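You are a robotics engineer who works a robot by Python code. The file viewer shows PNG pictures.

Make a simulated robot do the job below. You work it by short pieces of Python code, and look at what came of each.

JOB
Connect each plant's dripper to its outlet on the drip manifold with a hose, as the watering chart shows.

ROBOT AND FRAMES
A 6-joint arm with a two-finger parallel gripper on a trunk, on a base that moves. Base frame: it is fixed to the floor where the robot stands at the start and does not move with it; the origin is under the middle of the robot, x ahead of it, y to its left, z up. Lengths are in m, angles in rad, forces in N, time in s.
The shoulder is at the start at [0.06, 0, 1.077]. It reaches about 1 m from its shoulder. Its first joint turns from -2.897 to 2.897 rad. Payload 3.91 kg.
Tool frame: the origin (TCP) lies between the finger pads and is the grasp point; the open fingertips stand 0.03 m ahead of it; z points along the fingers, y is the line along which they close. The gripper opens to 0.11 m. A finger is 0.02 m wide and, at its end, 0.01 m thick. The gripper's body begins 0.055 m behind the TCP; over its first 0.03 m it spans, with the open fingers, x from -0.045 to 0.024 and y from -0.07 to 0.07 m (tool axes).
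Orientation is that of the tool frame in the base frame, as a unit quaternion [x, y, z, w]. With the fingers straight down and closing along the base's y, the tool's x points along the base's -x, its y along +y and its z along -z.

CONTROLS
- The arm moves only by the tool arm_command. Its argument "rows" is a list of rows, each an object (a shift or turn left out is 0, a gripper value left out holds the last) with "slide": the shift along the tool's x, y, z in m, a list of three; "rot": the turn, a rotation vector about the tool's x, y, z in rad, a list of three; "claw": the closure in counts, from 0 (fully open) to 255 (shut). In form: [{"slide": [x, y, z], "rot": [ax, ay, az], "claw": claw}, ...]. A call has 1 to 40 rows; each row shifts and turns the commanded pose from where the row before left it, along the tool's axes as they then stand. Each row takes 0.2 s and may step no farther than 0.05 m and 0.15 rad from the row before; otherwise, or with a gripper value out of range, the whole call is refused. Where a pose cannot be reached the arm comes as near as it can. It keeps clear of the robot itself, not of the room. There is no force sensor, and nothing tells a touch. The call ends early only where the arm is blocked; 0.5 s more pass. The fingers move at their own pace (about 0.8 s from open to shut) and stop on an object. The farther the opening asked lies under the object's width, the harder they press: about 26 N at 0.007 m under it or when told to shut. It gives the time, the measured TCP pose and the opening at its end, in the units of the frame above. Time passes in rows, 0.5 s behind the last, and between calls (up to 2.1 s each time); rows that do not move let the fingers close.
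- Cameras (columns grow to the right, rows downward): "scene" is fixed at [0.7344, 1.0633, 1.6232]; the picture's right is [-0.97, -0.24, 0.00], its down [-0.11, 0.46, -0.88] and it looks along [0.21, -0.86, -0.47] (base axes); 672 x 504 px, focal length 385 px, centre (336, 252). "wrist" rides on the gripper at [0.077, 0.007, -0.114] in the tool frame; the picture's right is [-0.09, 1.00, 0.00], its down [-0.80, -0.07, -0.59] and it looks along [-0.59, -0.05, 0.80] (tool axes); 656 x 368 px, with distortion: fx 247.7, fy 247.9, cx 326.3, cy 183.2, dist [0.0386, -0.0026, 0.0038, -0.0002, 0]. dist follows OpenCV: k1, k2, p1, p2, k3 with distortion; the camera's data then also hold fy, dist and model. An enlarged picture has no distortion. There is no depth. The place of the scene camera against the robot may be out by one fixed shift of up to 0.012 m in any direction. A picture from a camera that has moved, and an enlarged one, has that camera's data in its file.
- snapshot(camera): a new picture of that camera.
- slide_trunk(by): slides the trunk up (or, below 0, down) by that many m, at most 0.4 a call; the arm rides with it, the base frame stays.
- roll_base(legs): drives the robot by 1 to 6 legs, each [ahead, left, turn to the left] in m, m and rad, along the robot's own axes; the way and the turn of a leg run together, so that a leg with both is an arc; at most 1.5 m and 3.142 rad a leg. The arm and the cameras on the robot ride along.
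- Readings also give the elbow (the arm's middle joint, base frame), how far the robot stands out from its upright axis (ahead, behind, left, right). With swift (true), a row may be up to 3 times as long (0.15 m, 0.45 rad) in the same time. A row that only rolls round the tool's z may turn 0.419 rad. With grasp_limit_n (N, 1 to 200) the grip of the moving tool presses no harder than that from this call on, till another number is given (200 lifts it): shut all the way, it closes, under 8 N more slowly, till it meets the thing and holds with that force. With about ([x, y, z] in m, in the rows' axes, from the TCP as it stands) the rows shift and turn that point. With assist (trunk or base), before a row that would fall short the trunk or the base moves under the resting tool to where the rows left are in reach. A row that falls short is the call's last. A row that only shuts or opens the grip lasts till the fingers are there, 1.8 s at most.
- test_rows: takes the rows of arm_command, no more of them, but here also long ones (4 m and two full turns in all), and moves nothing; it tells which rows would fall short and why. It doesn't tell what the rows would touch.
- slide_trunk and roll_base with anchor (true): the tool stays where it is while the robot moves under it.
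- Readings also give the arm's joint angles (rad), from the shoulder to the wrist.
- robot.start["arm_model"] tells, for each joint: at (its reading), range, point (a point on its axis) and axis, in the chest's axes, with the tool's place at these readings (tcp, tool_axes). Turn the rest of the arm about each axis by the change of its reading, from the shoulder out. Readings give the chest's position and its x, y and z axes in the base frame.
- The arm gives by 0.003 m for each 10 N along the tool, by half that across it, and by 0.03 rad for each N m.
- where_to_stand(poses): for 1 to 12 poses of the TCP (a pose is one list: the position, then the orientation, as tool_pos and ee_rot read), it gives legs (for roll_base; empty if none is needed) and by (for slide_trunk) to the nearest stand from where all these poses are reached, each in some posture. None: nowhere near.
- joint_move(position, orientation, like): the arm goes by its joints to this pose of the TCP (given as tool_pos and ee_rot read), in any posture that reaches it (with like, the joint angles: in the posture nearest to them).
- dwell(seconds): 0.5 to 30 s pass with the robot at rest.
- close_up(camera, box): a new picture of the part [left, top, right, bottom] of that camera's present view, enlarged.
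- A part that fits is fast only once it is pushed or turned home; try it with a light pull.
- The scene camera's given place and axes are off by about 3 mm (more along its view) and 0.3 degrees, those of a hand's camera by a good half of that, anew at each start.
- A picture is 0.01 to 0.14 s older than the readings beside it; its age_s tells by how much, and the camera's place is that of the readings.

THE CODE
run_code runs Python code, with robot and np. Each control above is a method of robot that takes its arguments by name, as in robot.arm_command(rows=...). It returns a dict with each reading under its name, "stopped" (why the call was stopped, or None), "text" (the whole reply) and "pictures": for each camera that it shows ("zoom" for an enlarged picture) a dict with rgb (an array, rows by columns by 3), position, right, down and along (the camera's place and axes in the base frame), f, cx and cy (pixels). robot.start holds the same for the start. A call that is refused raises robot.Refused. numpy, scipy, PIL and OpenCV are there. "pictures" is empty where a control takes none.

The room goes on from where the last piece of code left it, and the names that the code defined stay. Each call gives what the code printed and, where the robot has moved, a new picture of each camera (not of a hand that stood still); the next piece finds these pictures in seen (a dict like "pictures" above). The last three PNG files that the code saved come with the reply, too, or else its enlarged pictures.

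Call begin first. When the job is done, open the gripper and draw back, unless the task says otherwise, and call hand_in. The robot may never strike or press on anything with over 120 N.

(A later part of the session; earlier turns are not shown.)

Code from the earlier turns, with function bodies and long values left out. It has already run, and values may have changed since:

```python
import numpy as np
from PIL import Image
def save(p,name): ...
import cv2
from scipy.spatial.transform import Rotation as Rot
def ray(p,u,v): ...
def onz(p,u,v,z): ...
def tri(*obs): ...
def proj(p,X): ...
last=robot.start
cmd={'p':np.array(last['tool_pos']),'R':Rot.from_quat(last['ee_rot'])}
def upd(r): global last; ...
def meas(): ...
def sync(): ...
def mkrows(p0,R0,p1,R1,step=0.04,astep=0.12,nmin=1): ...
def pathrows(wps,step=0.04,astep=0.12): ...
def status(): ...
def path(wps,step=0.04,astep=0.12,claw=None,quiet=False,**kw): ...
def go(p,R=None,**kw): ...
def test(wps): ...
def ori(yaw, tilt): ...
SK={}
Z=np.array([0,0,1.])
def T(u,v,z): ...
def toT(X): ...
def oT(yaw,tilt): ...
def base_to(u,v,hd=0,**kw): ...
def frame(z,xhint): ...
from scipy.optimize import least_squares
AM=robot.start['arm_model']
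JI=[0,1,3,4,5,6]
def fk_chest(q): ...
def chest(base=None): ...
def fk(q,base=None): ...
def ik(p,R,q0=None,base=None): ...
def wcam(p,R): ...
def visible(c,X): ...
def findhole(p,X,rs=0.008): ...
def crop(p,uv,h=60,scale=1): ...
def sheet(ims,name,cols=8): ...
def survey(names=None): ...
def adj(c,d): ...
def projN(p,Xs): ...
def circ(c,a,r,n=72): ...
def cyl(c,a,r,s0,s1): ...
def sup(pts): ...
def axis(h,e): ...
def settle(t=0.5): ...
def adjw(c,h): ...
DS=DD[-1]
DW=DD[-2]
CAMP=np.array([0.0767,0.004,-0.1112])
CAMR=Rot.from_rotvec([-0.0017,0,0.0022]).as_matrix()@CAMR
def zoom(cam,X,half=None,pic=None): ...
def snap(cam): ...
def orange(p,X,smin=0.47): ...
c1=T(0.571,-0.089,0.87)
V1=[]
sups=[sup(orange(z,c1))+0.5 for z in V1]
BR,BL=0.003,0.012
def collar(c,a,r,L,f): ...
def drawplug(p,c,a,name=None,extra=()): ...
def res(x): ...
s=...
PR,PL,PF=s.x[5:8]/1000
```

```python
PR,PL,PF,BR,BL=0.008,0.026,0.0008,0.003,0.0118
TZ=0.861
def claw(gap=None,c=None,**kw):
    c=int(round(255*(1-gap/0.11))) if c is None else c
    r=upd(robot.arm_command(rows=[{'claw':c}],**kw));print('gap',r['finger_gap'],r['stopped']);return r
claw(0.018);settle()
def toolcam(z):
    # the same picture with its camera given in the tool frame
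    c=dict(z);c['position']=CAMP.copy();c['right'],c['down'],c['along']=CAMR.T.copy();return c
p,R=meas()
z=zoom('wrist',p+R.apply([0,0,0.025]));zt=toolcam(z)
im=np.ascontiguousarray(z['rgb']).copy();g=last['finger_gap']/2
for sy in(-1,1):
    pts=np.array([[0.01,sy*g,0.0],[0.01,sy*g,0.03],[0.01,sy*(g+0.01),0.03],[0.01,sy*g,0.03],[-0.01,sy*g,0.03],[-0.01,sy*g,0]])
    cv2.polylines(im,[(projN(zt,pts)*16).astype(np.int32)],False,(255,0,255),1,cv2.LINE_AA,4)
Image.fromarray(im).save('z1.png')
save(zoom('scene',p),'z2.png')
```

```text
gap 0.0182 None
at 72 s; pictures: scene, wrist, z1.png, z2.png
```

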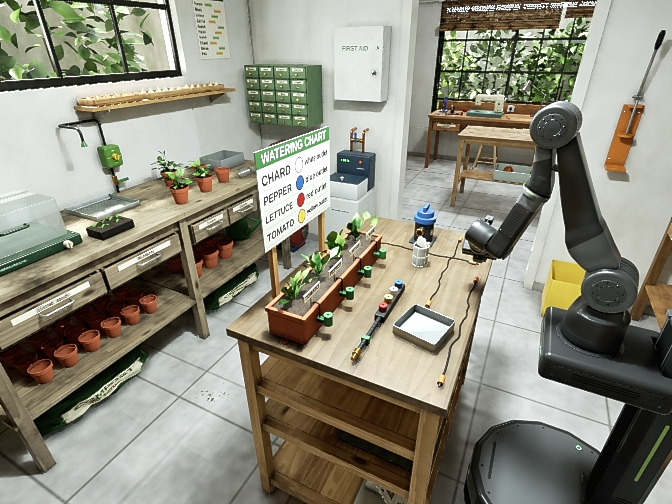

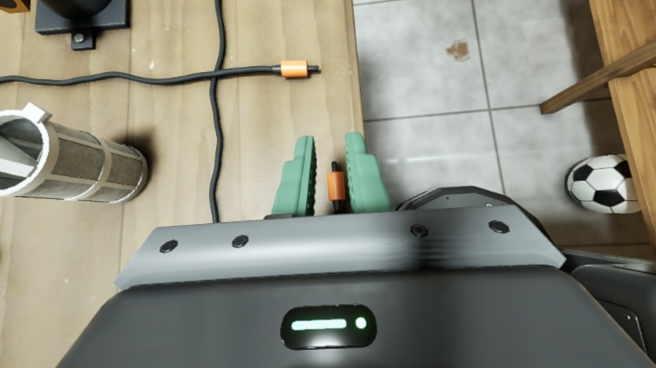

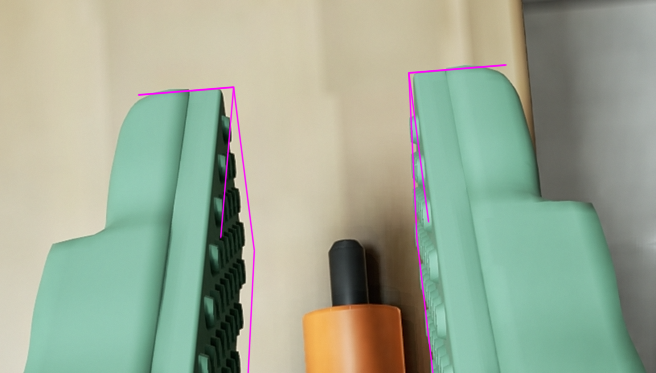

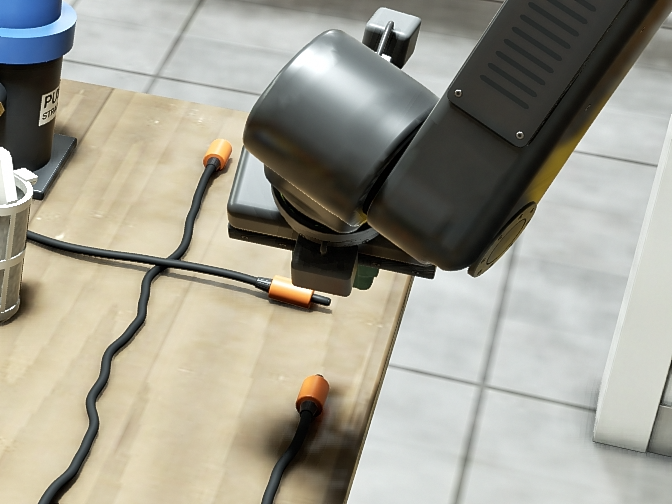

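```python
CAMP[1]=0.0045
def grasp_pose(c,head,phi=55,a0=-0.002,clear=0.0015):
    R=oT(head+180,-phi);a=axis(head,0)
    corner=np.array([c[0],c[1],TZ+clear])+a*a0
    return corner-R.apply([-0.01,0,0.03]),R
def fitflat(z,c0,h0,free_e=False,smin=0.47):
    s_=sup(orange(z,c0,smin))+0.5
    def res(x):
        return np.r_[sup(projN(z,collar(x[:3]/1000,axis(x[3],x[4]),PR,PL,PF)))-s_,x[4]*(0.2 if free_e else 5)]
    m=orange(z,c0,smin).mean(0);c0=onz(z,*m,c0[2])
    s=least_squares(res,np.r_[c0*1000,h0,0.1],loss='soft_l1',jac='3-point')
    return s.x[:3]/1000,s.x[3],s.x[4],np.sqrt(np.mean(s.fun**2))
def look_plug(c0,h0,name='z1.png',**kw):
    z=zoom('wrist',c0);c,h,e,rms=fitflat(z,c0,h0,**kw);drawplug(z,c,axis(h,e),name)
    M=np.c_[z['right'],z['down'],z['along']];ct=CAMP+CAMR@(M.T@(c-z['position']));at=CAMR@(M.T@axis(h,e))
    cc=cmd['p']+cmd['R'].apply(ct);ac=toT(cmd['R'].apply(at))
    print('plug',toT(c),'head',round(h,1),'el',round(e,1),'rms',round(rms,2),'| by cmd',toT(cc),np.degrees(np.arctan2(ac[1],ac[0])).round(1),'| tool',ct*1000,at)
    return cc,np.degrees(np.arctan2(ac[1],ac[0])),ct,at
c1=T(0.5707,-0.091,0.869)
gp,gR=grasp_pose(c1,-90)
go(gp+Z*0.02,gR,claw=150,step=0.02);settle()
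cc,hh,ct,at=look_plug(c1,-90)
save(zoom('scene',c1),'z2.png')
```

```text
t 73.6 pos [ 0.542  -0.1963  0.9097] err [0.0017 0.0004 0.0018] aerr [ 0.0037 -0.0023 -0.0039] gap 0.0452 
  q [0.099, 0.892, 0.0, 2.189, -1.628, 0.953, -0.07] stop None
plug [ 0.5713 -0.0913  0.8684] head -90.0 el 0.0 rms 1.13 | by cmd [ 0.5693 -0.0923  0.8662] -89.8 | tool [-21.4263   1.3595  42.0874] [ 0.5776 -0.0039  0.8165]
at 74 s; pictures: scene, wrist, z1.png, z2.png
```

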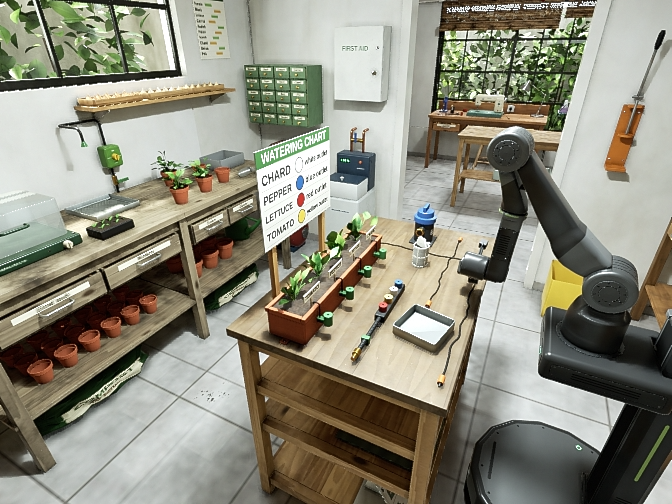

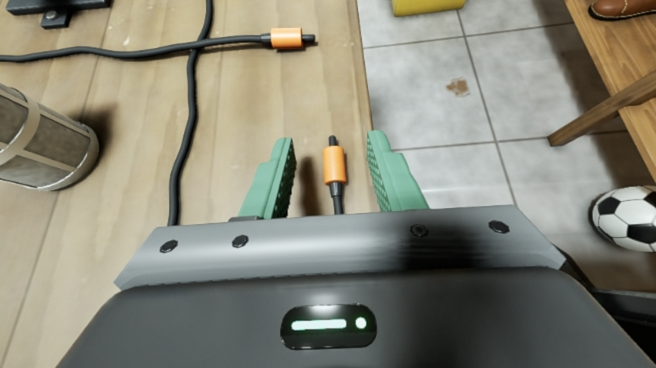

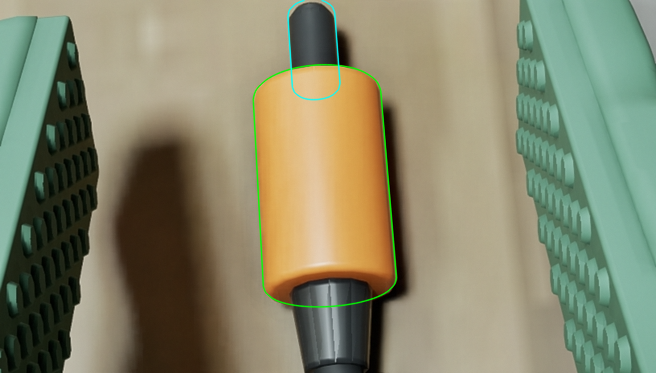

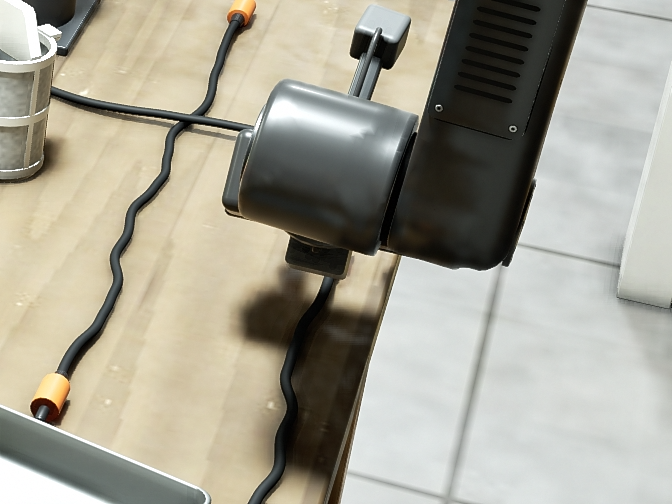

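```python
def grasp_pose(c,head,phi=55,a0=-0.002,clear=0.0015):
    R=oT(head+180,-phi);a=axis(head,0)
    corner=np.array([c[0],c[1],c[2]-PR+clear])+a*a0
    return corner-R.apply([-0.01,0,0.03]),R
gp,gR=grasp_pose(cc,hh,clear=0.002)
go(gp,gR,step=0.007);settle()
cc2,hh2,ct,at=look_plug(c1,-90)
print('axis above corner',(ct-np.array([-0.01,0,0.03]))@gR.inv().apply(Z))
```

```text
t 75.3 pos [ 0.54   -0.1978  0.8838] err [ 0.0014 -0.0001 -0.0018] aerr [ 0.0046 -0.0003  0.0023] gap 0.0452 
  q [0.119, 0.962, 0.0, 2.182, -1.7, 0.958, 0.005] stop None
plug [ 0.5707 -0.092   0.8672] head -90.3 el 0.0 rms 1.54 | by cmd [ 0.5694 -0.0927  0.8671] -90.4 | tool [-2.9884 -0.0227 27.9224] [0.5763 0.0108 0.8174]
axis above corner 0.006935198609898219
at 76 s; pictures: scene, wrist, z1.png
```

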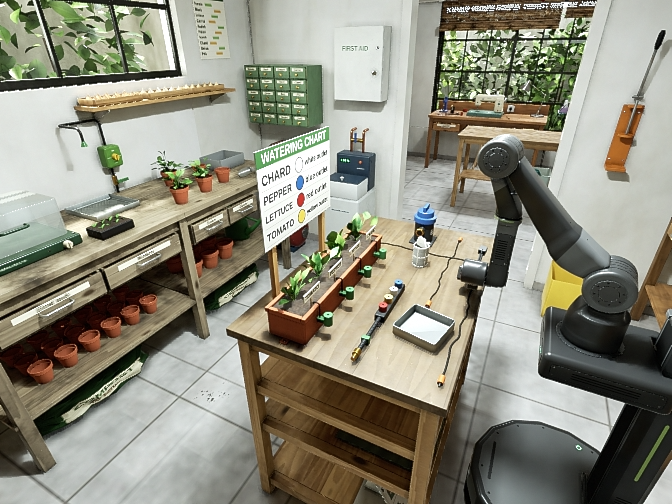

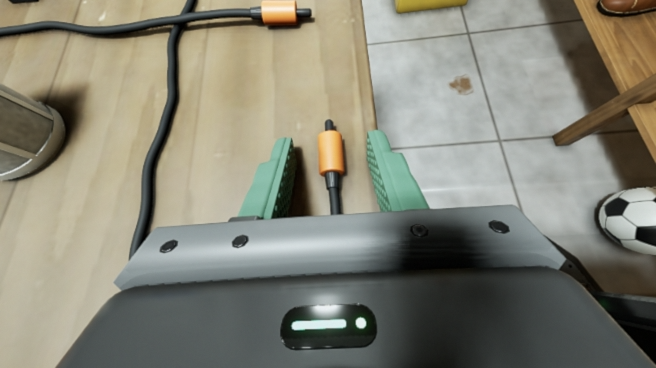

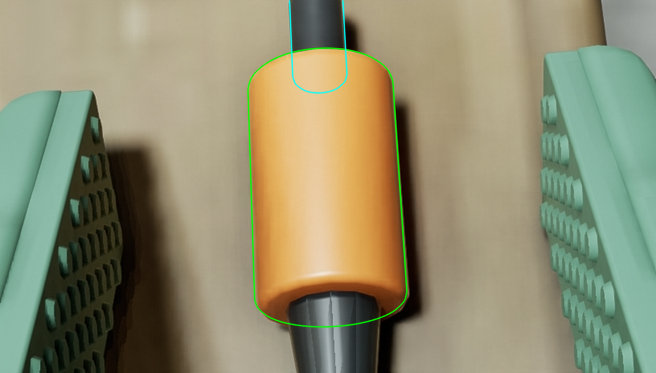

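```python
claw(0.022);claw(c=255);settle()
def handzoom():
    z=robot.close_up(camera='wrist',box=[264,108,396,182])['pictures']['zoom'];return adjw(z,DW)
H0=handzoom();drawplug(toolcam(H0),ct,at,'z1.png')
go(cmd['p']+Z*0.04,step=0.01);settle()
H1=handzoom();drawplug(toolcam(H1),ct,at,'z2.png')
```

```text
gap 0.0225 None
gap 0.0144 None
t 79.2 pos [ 0.5384 -0.1983  0.9272] err [-0.0002 -0.0006  0.0016] aerr [ 0.0014 -0.0006  0.0011] gap 0.0144 
  q [0.101, 0.841, 0.0, 2.204, -1.611, 0.953, -0.117] stop None
at 80 s; pictures: scene, wrist, z1.png, z2.png
```

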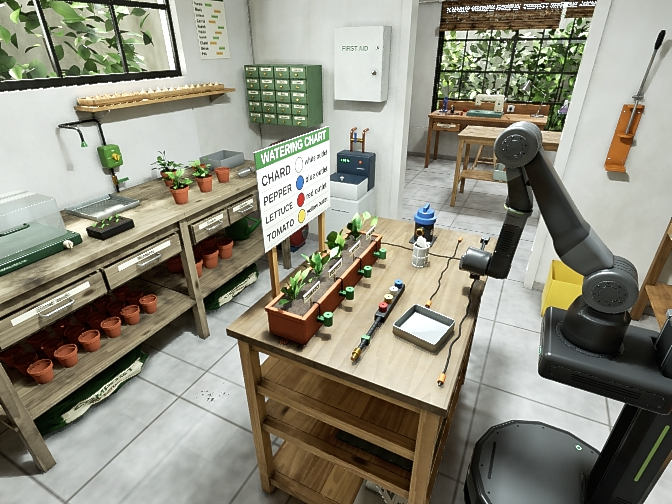

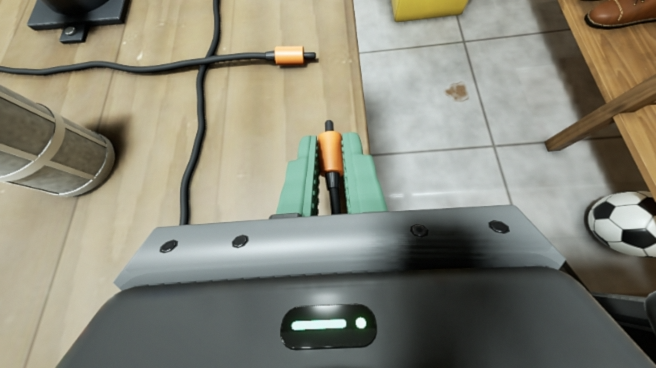

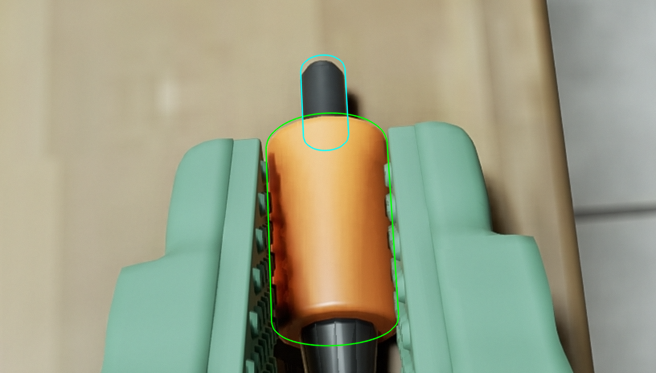

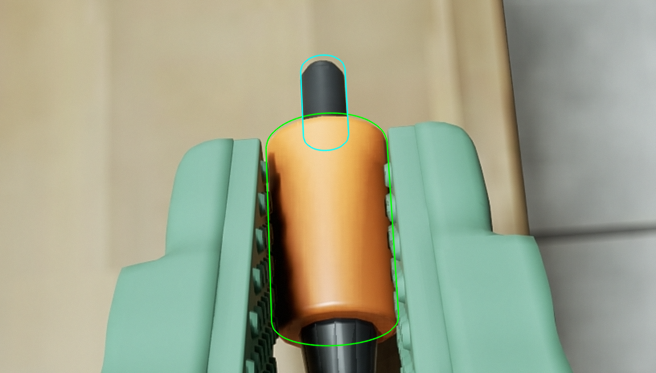

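```python
HC,HA=ct.copy(),at.copy();HC[1]=0;HA[1]=0;HA/=np.linalg.norm(HA)
print(HC,HA,np.degrees(np.arctan2(HA[0],HA[2])))
path([(T(0.59,-0.04,1.05),oT(90,-30)),(T(0.61,0.0,1.2),oT(90,35))],step=0.02,astep=0.08);settle()
z=robot.close_up(camera='scene',box=[340,130,600,400])['pictures']['zoom'];save(z,'z1.png')
```

```text
[-0.003   0.      0.0279] [0.5762 0.     0.8173] 35.18654023018316
t 85.3 pos [ 0.5955 -0.1379  1.1996] err [ 0.0011 -0.0007 -0.0004] aerr [-0.0054  0.0019  0.0015] gap 0.0144 
  q [0.449, 0.349, 0.0, 1.353, 0.545, 1.71, -2.019] stop None
at 86 s; pictures: scene, wrist, z1.png
```

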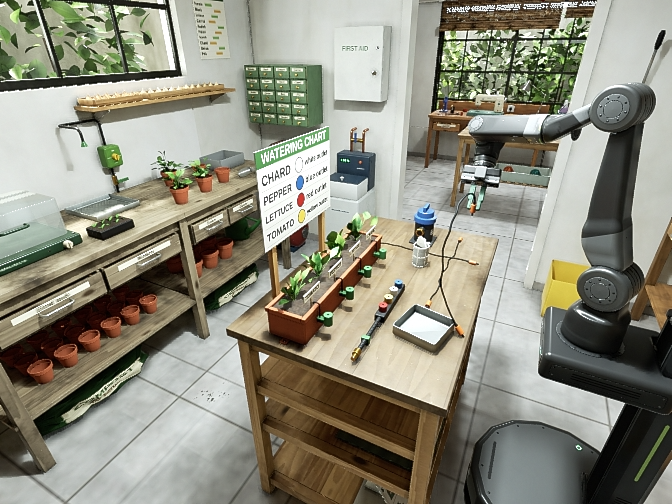

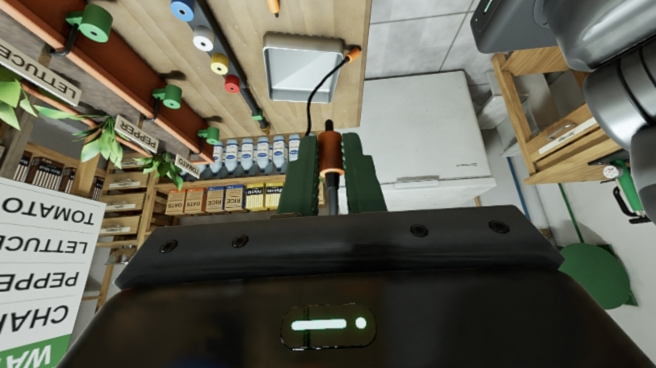

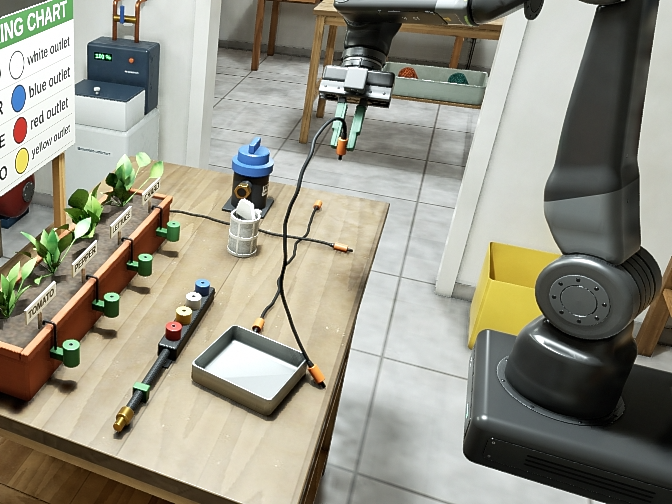

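```python
path([(T(0.60,-0.02,1.40),oT(90,35))],step=0.02)
path([(T(0.56,0.03,1.42),oT(0,35))],step=0.02,astep=0.07);settle(2)
z=robot.close_up(camera='scene',box=[340,70,600,340])['pictures']['zoom'];save(z,'z1.png')
p,R=meas()
zs=zoom('scene',p+R.apply(HC));drawplug(zs,p+R.apply(HC),R.apply(HA),'z2.png')
H1=handzoom();drawplug(toolcam(H1),HC,HA,'z3.png')
```

```text
t 87.5 pos [ 0.5853 -0.1474  1.3265] err [ 0.0052  0.0071 -0.0735] aerr [-0.0093 -0.0085 -0.002 ] gap 0.0144 
  q [0.485, 0.293, 0.0, 1.066, 0.595, 2.011, -1.864] stop None
t 93.7 pos [ 0.5597 -0.0893  1.3463] err [ 0.0073  0.0074 -0.0737] aerr [-0.0026 -0.0101  0.0247] gap 0.0143 
  q [0.129, -0.209, 0.0, 1.557, 0.098, 1.18, -0.166] stop None
at 98 s; pictures: scene, wrist, z1.png, z2.png, z3.png
```

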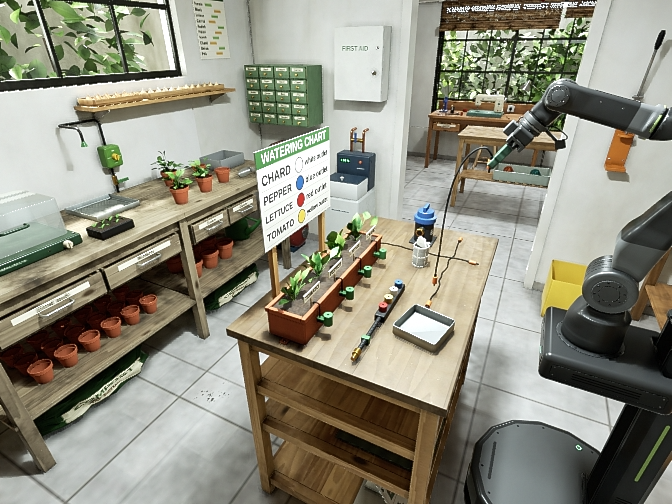

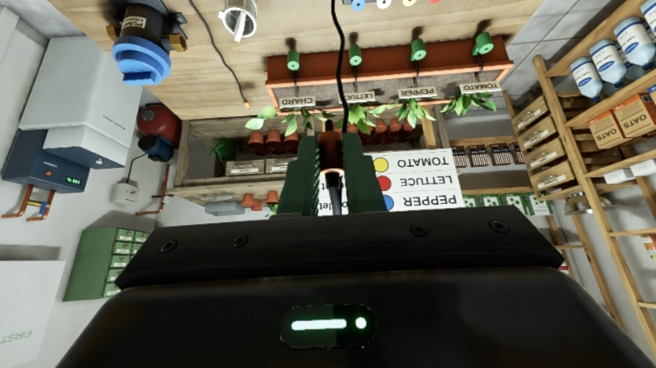

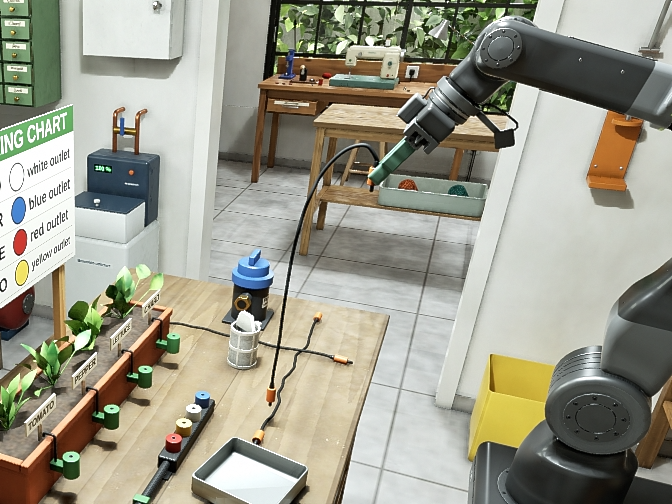

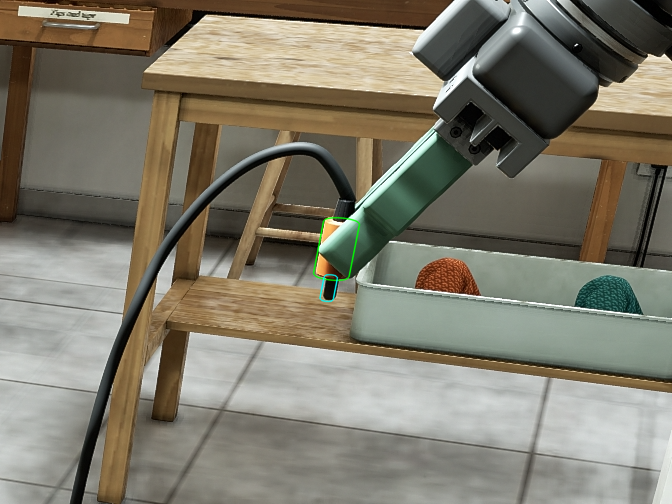

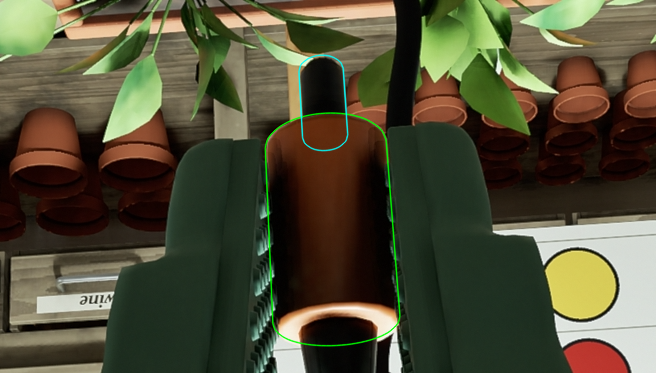

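```python
def path(wps,step=0.04,astep=0.12,claw=None,quiet=False,tol=0.008,**kw):
    rows,p,R=pathrows(wps,step,astep)
    if claw is not None: rows[0]['claw']=int(claw)
    for i in range(0,len(rows),40):
        r=upd(robot.arm_command(rows=rows[i:i+40],**kw))
        if r['stopped'] or 'short' in r['text']:
            print(r['text']);sync();raise RuntimeError('stopped')
    cmd['p'],cmd['R']=p,R
    mp,mR=meas()
    if np.linalg.norm(mp-p)>tol or (mR*R.inv()).magnitude()>0.04:
        status();print(r['text']);sync();raise RuntimeError('off')
    if not quiet: status()
    return r
def status():
    p,R=meas()
    print('t',last['time_s'],'pos',toT(p),'err',toT(p-cmd['p'])*1000,'aerr',(R*cmd['R'].inv()).as_rotvec(),'gap',last['finger_gap'],'q',last['joint angles'])
def chk(wps,base=None,q=None):
    p,R=cmd['p'],cmd['R'];q=np.array(last['joint angles']) if q is None else q
    lo=np.array([r[0] for r in AM['range']]);hi=np.array([r[1] for r in AM['range']])
    for p1,R1 in wps:
        R1=R if R1 is None else R1;worst=0;mg=9
        rv=(R.inv()*R1).as_rotvec();n=max(1,int(np.linalg.norm(p1-p)/0.06),int(np.linalg.norm(rv)/0.2));dq=0
        for t in np.arange(1,n+1)/n:
            q1,e=ik(p+(p1-p)*t,R*Rot.from_rotvec(rv*t),q,base);dq=max(dq,abs(q1-q).max());q=q1;worst=max(worst,e);mg=min(mg,np.minimum(q-lo,hi-q)[JI].min())
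        print(toT(p1).round(3),'q',q.round(2),'err %.4f margin %.2f dq %.2f'%(worst,mg,dq));p,R=p1,R1
    return q
def tip_pose(X,yaw,lean=0):
    # tool pose with the held barb straight down and its tip at X
    th=np.degrees(np.arctan2(HA[0],HA[2]));R=oT(yaw,th+lean)
    return np.array(X)-R.apply(HC+HA*(PL/2+BL)),R
sync()
wps=[(T(0.62,0.03,1.32),oT(-95,25)),(T(0.63,0.06,1.24),oT(-100,35)),(T(0.67,0.1,1.14),oT(-108,35)),tip_pose(SK['yellow']+Z*0.08,-115)]
chk(wps)
```

```text
[0.62 0.03 1.32] q [-0.12  0.19  0.    1.33 -0.43  1.71  1.74] err 0.0000 margin 0.30 dq 0.34
[0.63 0.06 1.24] q [-0.25  0.28  0.    1.52 -0.55  1.62  2.04] err 0.0000 margin 0.39 dq 0.31
[0.67 0.1  1.14] q [-0.3   0.5   0.    1.51 -0.49  1.52  2.3 ] err 0.0000 margin 0.49 dq 0.26
[0.809 0.225 1.036] q [-0.41  0.99  0.    0.95 -0.4   1.68  2.47] err 0.0000 margin 0.33 dq 0.23
at 98 s; pictures: none, as the robot has not moved
```

```python
def sview(box=(300,150,560,390),name='z1.png'):
    z=adj(robot.close_up(camera='scene',box=list(box))['pictures']['zoom'],DS);save(z,name);return z
path(wps[:1],step=0.02,astep=0.06);settle(1.5);sview(name='z1.png')
path(wps[1:3],step=0.015,astep=0.06);settle();sview(name='z2.png')
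```

```text
time_s: 98.8
tool_pos: [0.5609, -0.0914, 1.346]
ee_rot: [0.106, 0.947, -0.033, 0.303]
finger_gap: 0.0143
joint angles: [0.119, -0.211, 0.0, 1.562, 0.079, 1.175, -0.133]
elbow: [0.1244, 0.1203, 1.4877]
out of reach, approached as far as the arm can: row 2 (row 2: the arm would meet the robot's body; short by 0.002 m and 0.052 rad)
joints allow a turn about the tool's z of: [3.142, -2.793]
trunk travel left (down, up): [-0.492, 0.048]
robot x, y, heading: [0.1981, 0.0884, -0.236]
stands out: [0.419, 0.28, 0.28, 0.28]
chest position: [0.196, 0.0869, 1.077]
chest axes: [[0.9738, -0.2274, 0.0003], [0.2274, 0.9738, 0.0001], [-0.0003, 0.0, 1.0]]
Traceback (most recent call last):
  File "code35", line 4, in <module>
    path(wps[:1],step=0.02,astep=0.06);settle(1.5);sview(name='z1.png')
    ~~~~^^^^^^^^^^^^^^^^^^^^^^^^^^^^^^
  File "code34", line 8, in path
    print(r['text']);sync();raise RuntimeError('stopped')
                            ^^^^^^^^^^^^^^^^^^^^^^^^^^^^^
RuntimeError: stopped
at 99 s; pictures: scene, wrist
```

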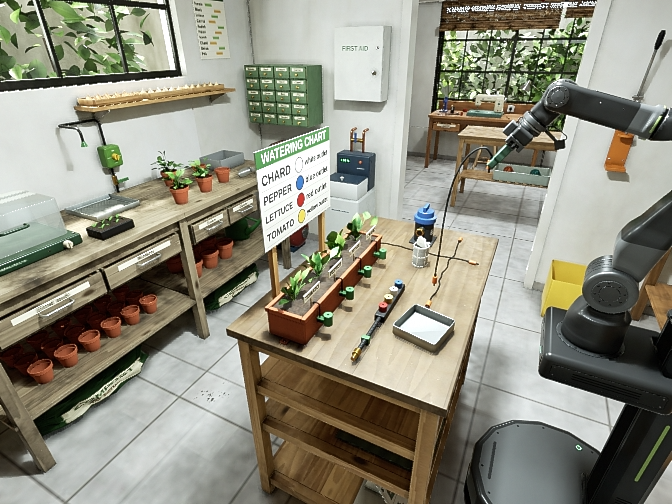

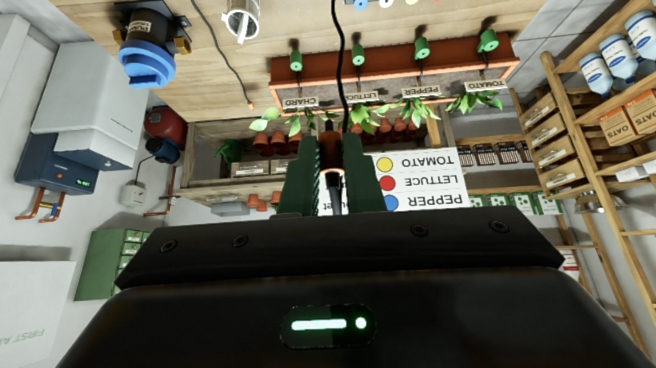

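```python
def test(wps):
    rows,p,R=pathrows(wps,0.1,0.35)
    r=robot.test_rows(rows=rows[:40]);print(len(rows),r['text']);return 'every row is in reach' in r['text']
wps0=[(T(0.60,0.05,1.35),oT(0,28))]+wps
if test(wps0):
    path(wps0[:2],step=0.02,astep=0.06);settle(1.5);sview(name='z1.png')
    path(wps0[2:4],step=0.015,astep=0.06);settle();sview(name='z2.png')
```

```text
12 every row is in reach
t 106.2 pos [0.6195 0.0298 1.3186] err [-0.5298 -0.1854 -1.4   ] aerr [-0.0004 -0.006  -0.0015] gap 0.0145 q [-0.122, 0.18, 0.0, 1.34, -0.431, 1.702, 1.742]
t 112.7 pos [0.6683 0.1012 1.1379] err [-1.742   1.2196 -2.1   ] aerr [-0.0045  0.001   0.0022] gap 0.0144 q [-0.298, 0.492, 0.0, 1.525, -0.494, 1.515, 2.309]
at 115 s; pictures: scene, wrist, z1.png, z2.png
```

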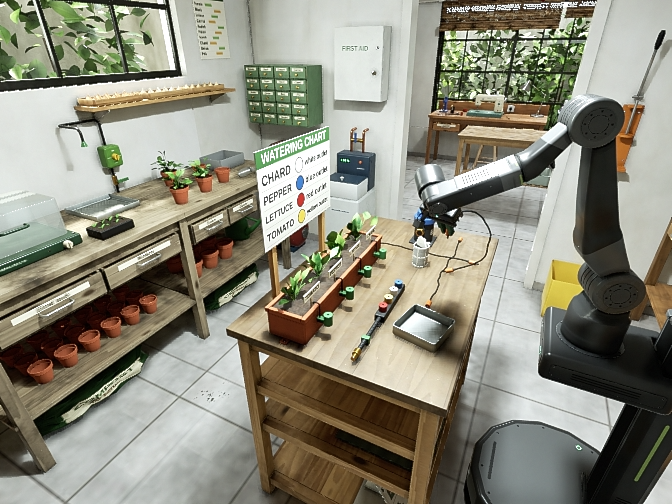

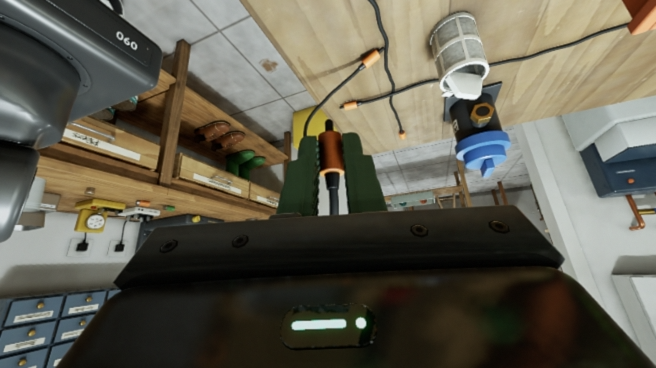

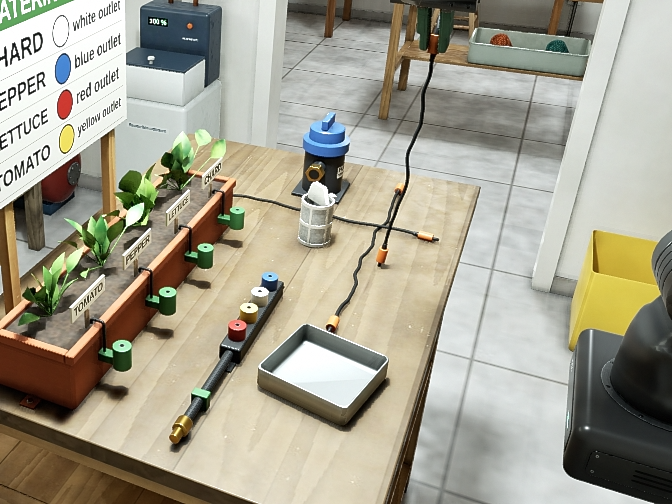

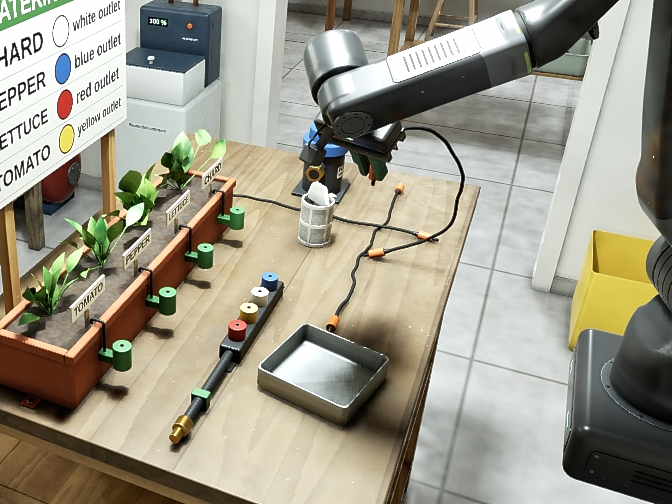

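```python
wps=[(T(0.62,0.02,1.26),oT(-98,30)),(T(0.605,-0.02,1.32),oT(-95,25))]
if test(wps): path(wps,step=0.02,astep=0.06);settle(1);sview(name='z1.png')
wps=[(T(0.61,0.01,1.30),oT(-95,28)),(T(0.64,0.11,1.265),oT(-100,33)),(T(0.70,0.18,1.2),oT(-108,35))]
if test(wps): path(wps,step=0.015,astep=0.06);settle();sview(name='z2.png')
```

```text
3 every row is in reach
t 119.6 pos [ 0.6026 -0.0194  1.3199] err [-2.3822  0.5613 -0.1   ] aerr [-0.0038  0.0012 -0.0045] gap 0.0144 q [0.0, 0.155, 0.0, 1.368, -0.44, 1.651, 1.63]
5 every row is in reach
t 126.1 pos [0.7002 0.1819 1.2002] err [0.2329 1.8797 0.2   ] aerr [-0.0014  0.002  -0.0014] gap 0.0144 q [-0.428, 0.545, 0.0, 1.257, -0.447, 1.765, 2.32]
at 127 s; pictures: scene, wrist, z1.png, z2.png
```

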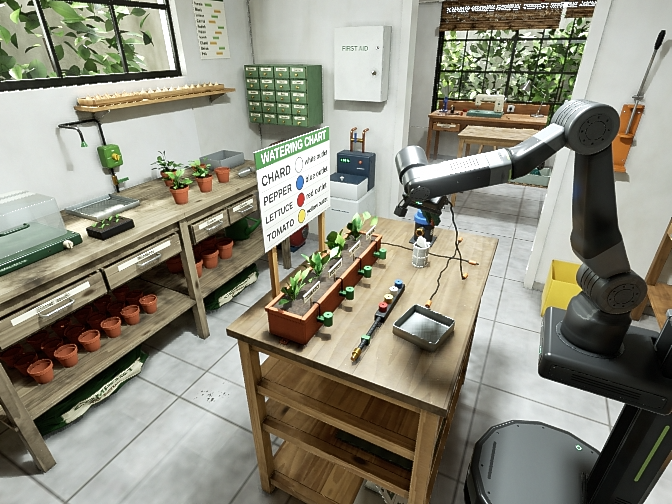

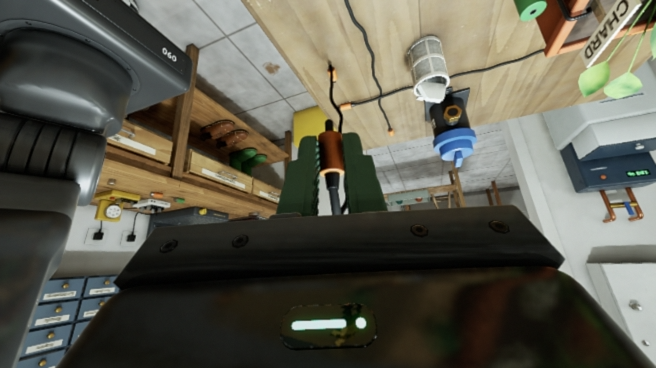

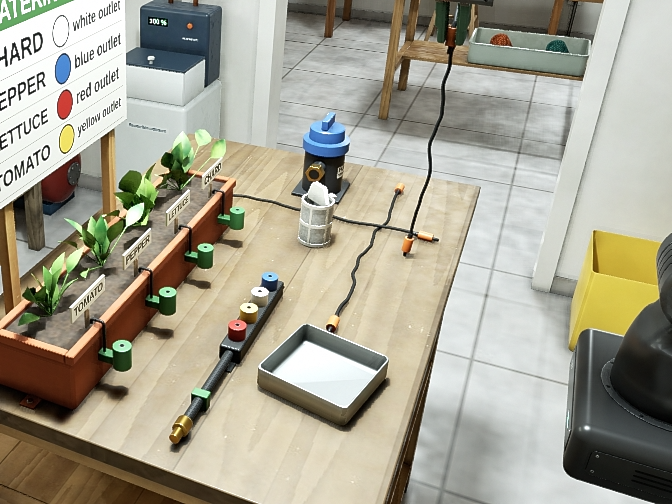

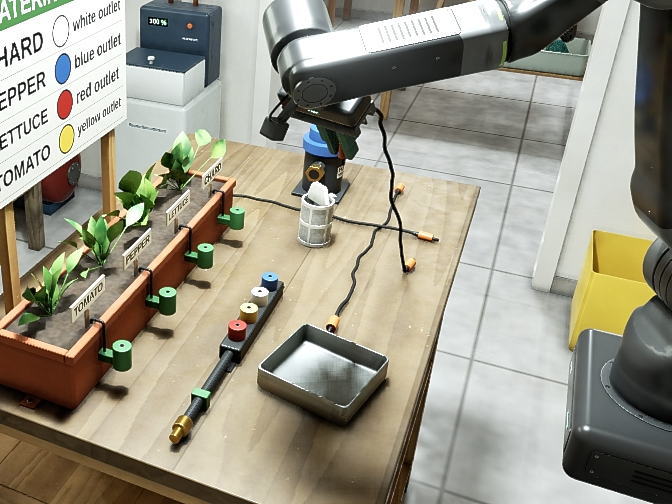

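```python
wps=[(T(0.78,0.225,1.11),oT(-112,35)),tip_pose(SK['yellow']+Z*0.04,-115)]
if test(wps): path(wps,step=0.015,astep=0.06);settle();sview(name='z1.png')
H1=zoom('wrist',SK['yellow']+Z*0.025,half=100);drawplug(toolcam(H1),HC,HA,'z2.png')
save(zoom('scene',SK['yellow']+Z*0.02),'z3.png')
```

```text
4 every row is in reach
t 130.4 pos [0.8099 0.2234 0.9952] err [ 0.7342 -1.4215 -0.3717] aerr [-0.0009 -0.0013 -0.0089] gap 0.0144 q [-0.405, 1.023, 0.0, 0.998, -0.394, 1.6, 2.503]
at 133 s; pictures: scene, wrist, z1.png, z2.png, z3.png
```

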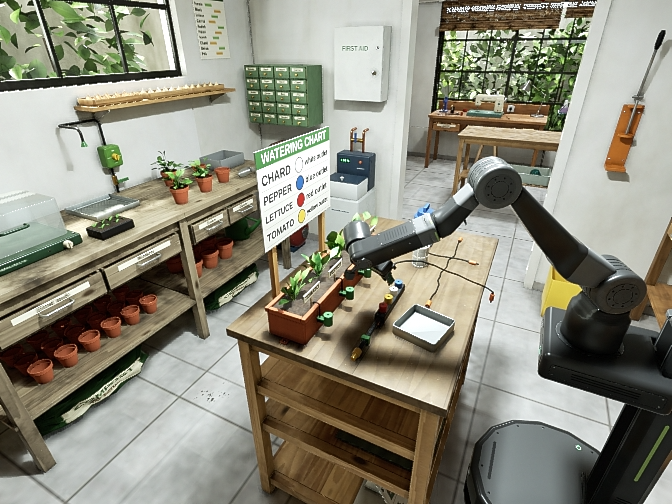

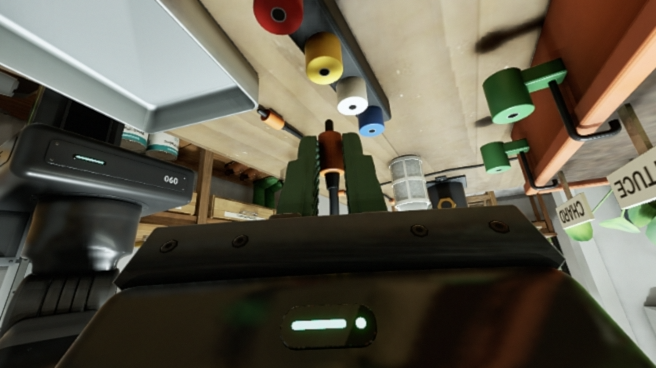

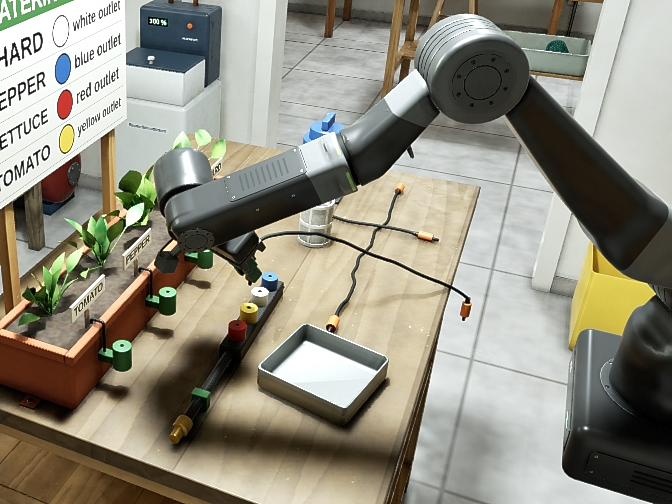

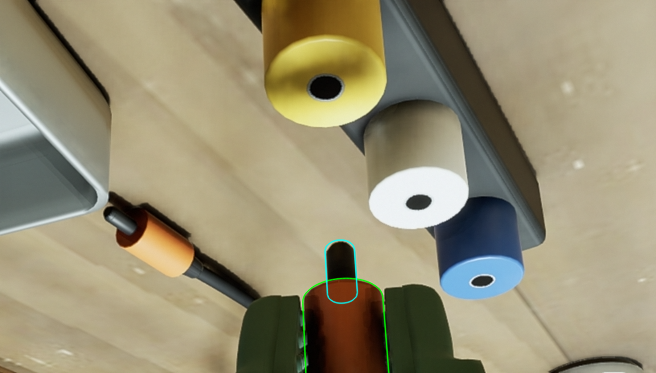

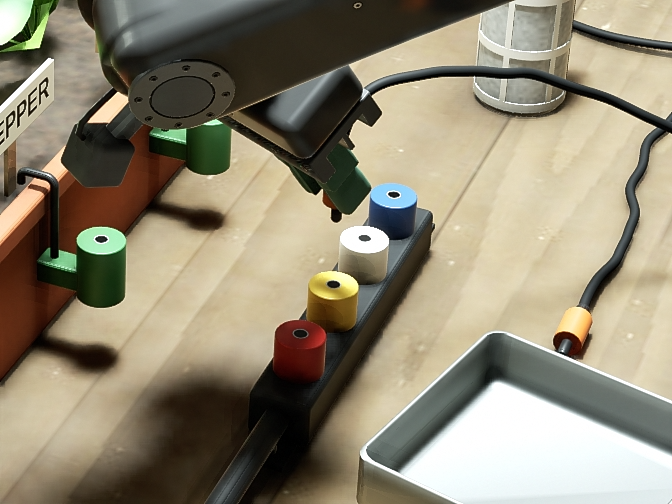

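```python
wps=[(T(0.76,0.18,1.11),oT(-110,35)),(T(0.66,0.08,1.25),oT(-100,33)),(T(0.64,0.0,1.33),oT(-92,25))]
if test(wps): path(wps,step=0.015,astep=0.06);settle(1);sview(name='z1.png')
wps=[(T(0.655,0.03,1.30),oT(-92,28)),(T(0.685,0.12,1.265),oT(-94,33)),(T(0.74,0.19,1.2),oT(-97,35))]
if test(wps): path(wps,step=0.015,astep=0.06);settle();sview(name='z2.png')
```

```text
6 every row is in reach
t 139.4 pos [ 0.638  -0.0009  1.3283] err [-2.0435 -0.9145 -1.7   ] aerr [ 0.0004  0.0002 -0.0057] gap 0.0144 q [-0.044, 0.22, 0.0, 1.271, -0.44, 1.677, 1.611]
5 every row is in reach
t 146.7 pos [0.7406 0.1898 1.1984] err [ 0.5944 -0.2389 -1.6   ] aerr [0.001  0.0001 0.0001] gap 0.0144 q [-0.431, 0.593, 0.0, 1.192, -0.511, 1.689, 2.149]
at 148 s; pictures: scene, wrist, z1.png, z2.png
```

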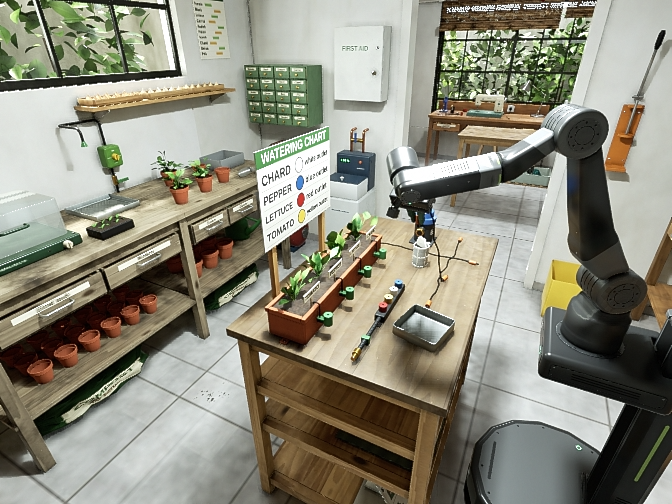

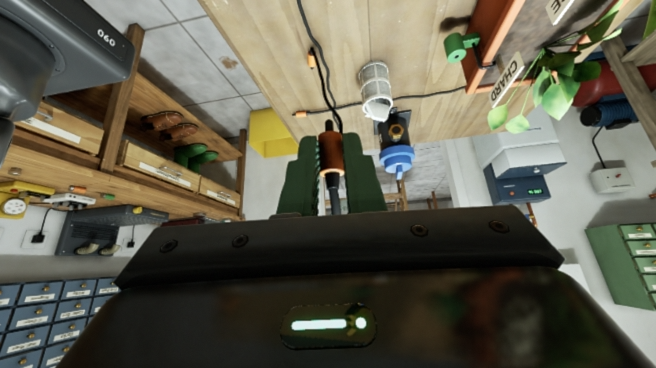

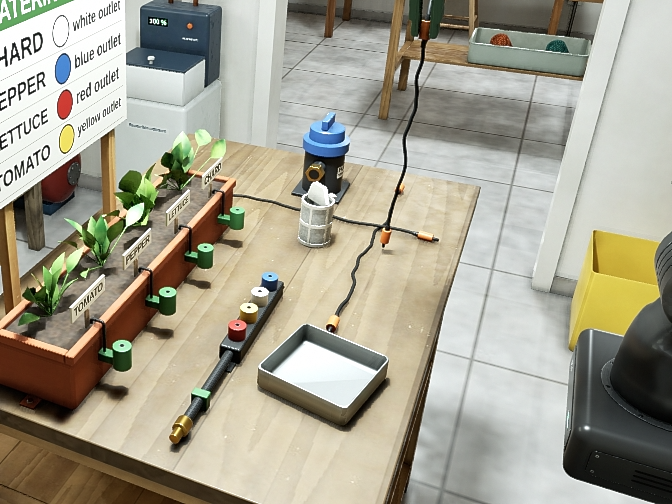

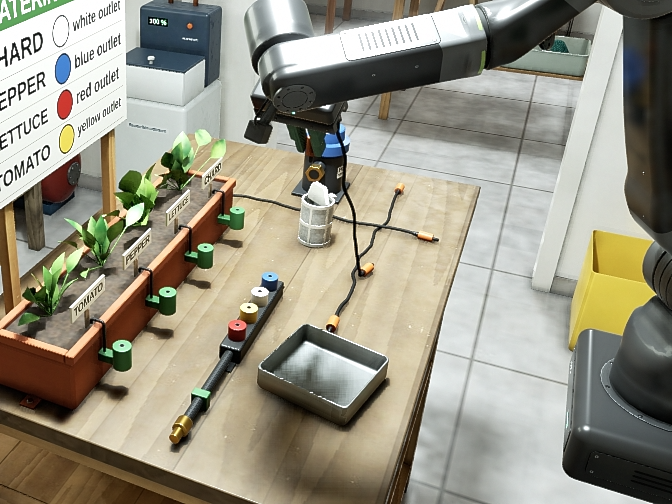

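```python
wps=[(T(0.80,0.225,1.11),oT(-97,35)),tip_pose(SK['yellow']+Z*0.03,-97)]
if test(wps): path(wps,step=0.015,astep=0.06);settle();sview(name='z1.png')
H1=zoom('wrist',SK['yellow']+Z*0.02,half=80);drawplug(toolcam(H1),HC,HA,'z2.png')
save(zoom('scene',SK['yellow']+Z*0.02),'z3.png')
```

```text
4 every row is in reach
t 151.5 pos [0.804  0.2263 0.9841] err [ 0.4162 -0.172  -1.4717] aerr [ 0.0022 -0.0015 -0.0071] gap 0.0144 q [-0.442, 0.969, 0.0, 1.173, -0.515, 1.386, 2.337]
at 153 s; pictures: scene, wrist, z1.png, z2.png, z3.png
```

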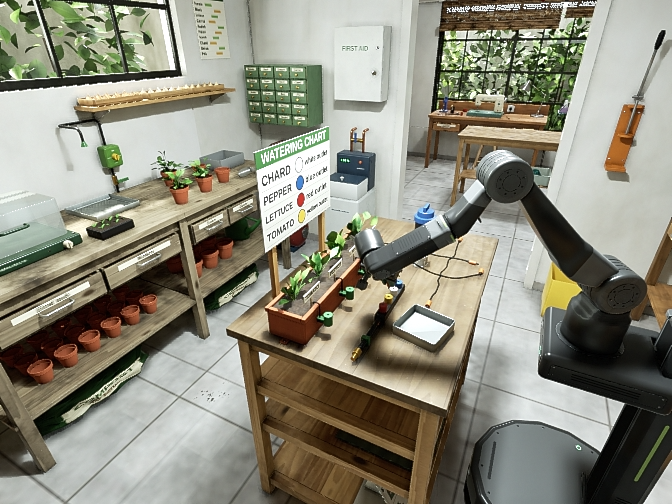

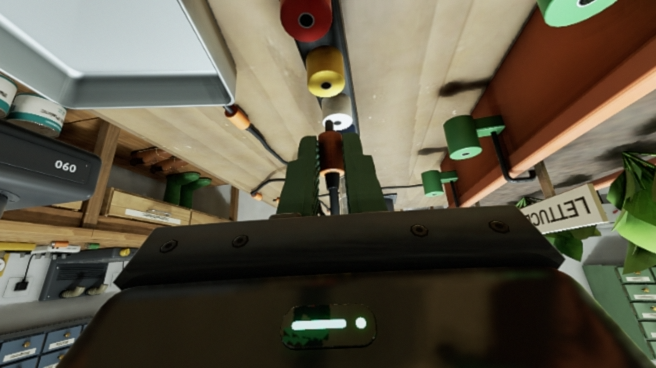

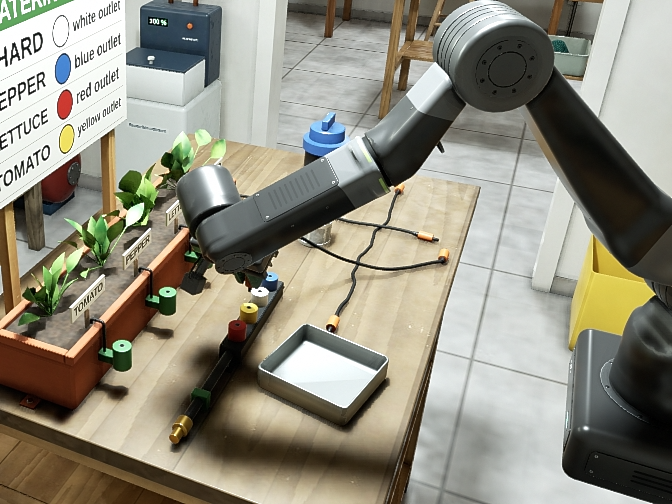

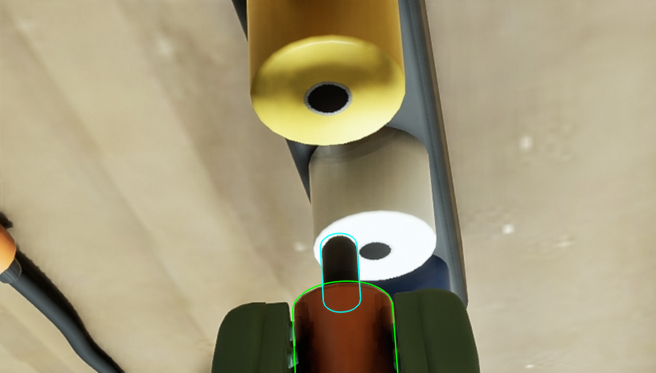

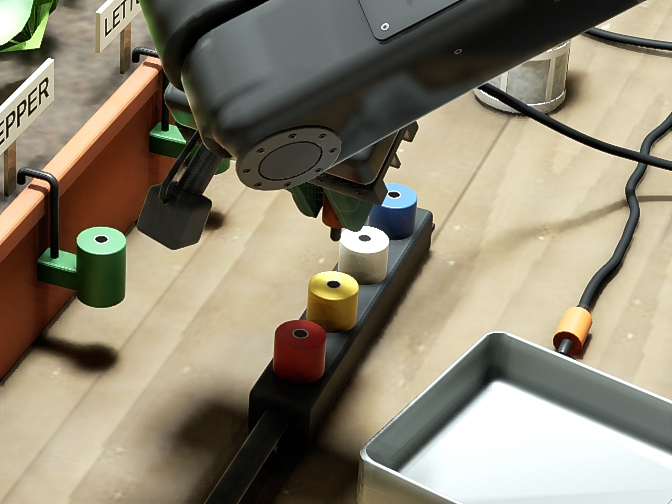

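```python
from scipy.ndimage import map_coordinates,gaussian_filter
def edgepts(p,pts,nrm,rng):
    a=gaussian_filter(np.asarray(p['rgb']).astype(np.float32),(0.8,0.8,0));t=np.arange(-rng,rng+.01,0.25);out=[];w=[]
    for q,n in zip(pts,nrm):
        xy=q-0.5+np.outer(t,n)
        v=np.stack([map_coordinates(a[...,k],[xy[:,1],xy[:,0]],order=1,mode='nearest') for k in range(3)],1)
        g=np.linalg.norm(np.gradient(v,axis=0),axis=1);i=np.argmax(g)
        out.append(q+t[i]*n);w.append(g[i]*4)
    return np.array(out),np.array(w)
def hcirc(X,r,ang): return X+r*np.c_[np.cos(ang),np.sin(ang),0*ang]
def fitsocket(z,X0,r=0.013,name=None,span=100,hole=True):
    X=X0.copy()
    if hole:
        h=findhole(z,X0,0.005);X=onz(z,*h[0],X0[2])
    d=X-z['position'];az=np.arctan2(d[1],d[0]);ang=az+np.radians(np.linspace(-span,span,81))
    for rng in (10,5,3):
        pts=projN(z,hcirc(X-Z*0.0004,r,ang));tg=np.gradient(pts,axis=0);n=np.c_[tg[:,1],-tg[:,0]];n/=np.linalg.norm(n,axis=1)[:,None]
        e,w=edgepts(z,pts,n,rng);ok=w>4
        def res(x):
            rr=((projN(z,hcirc(x/1000-Z*0.0004,r,ang))-e)*n).sum(1)[ok]
            return np.r_[rr,(proj(z,x/1000)-h[0])*3] if hole else rr
        s=least_squares(res,X*1000,loss='cauchy',f_scale=0.7,jac='3-point');X=s.x/1000
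    if name:
        im=np.ascontiguousarray(z['rgb']).copy()
        cv2.polylines(im,[((projN(z,hcirc(X,r,np.linspace(0,6.283,90)))-.5)*16).astype(np.int32)],True,(255,0,255),1,cv2.LINE_AA,4)
        for q in e[ok]: cv2.circle(im,tuple(int(k) for k in q),1,(0,255,0),-1)
        drawplug(toolcam(dict(z,rgb=im)),HC,HA,name)
    return X,np.median(np.abs(s.fun))
def intool(z,X):
    M=np.c_[z['right'],z['down'],z['along']];return CAMP+CAMR@(M.T@(X-z['position']))
z=zoom('wrist',SK['yellow']+Z*0.01,half=62)
for rr in (0.0125,0.013,0.0135,0.014):
    X,e=fitsocket(z,SK['yellow'],rr);print(rr,toT(X-SK['yellow'])*1000,e)
X,e=fitsocket(z,SK['yellow'],0.013,'z1.png')
print(toT(cmd['R'].apply(intool(z,X)-(HC+HA*(PL/2+BL))))*1000)
```

```text
0.0125 [1.7512 8.5597 7.378 ] 0.2582028229803841
0.013 [0.8742 3.1266 2.7494] 0.25695665300173826
0.0135 [ 0.0109 -2.2406 -1.8288] 0.2498130526605402
0.014 [-0.8497 -7.5763 -6.3843] 0.26918760243602413
[  0.3134   3.5626 -25.8247]
at 153 s; pictures: z1.png
```

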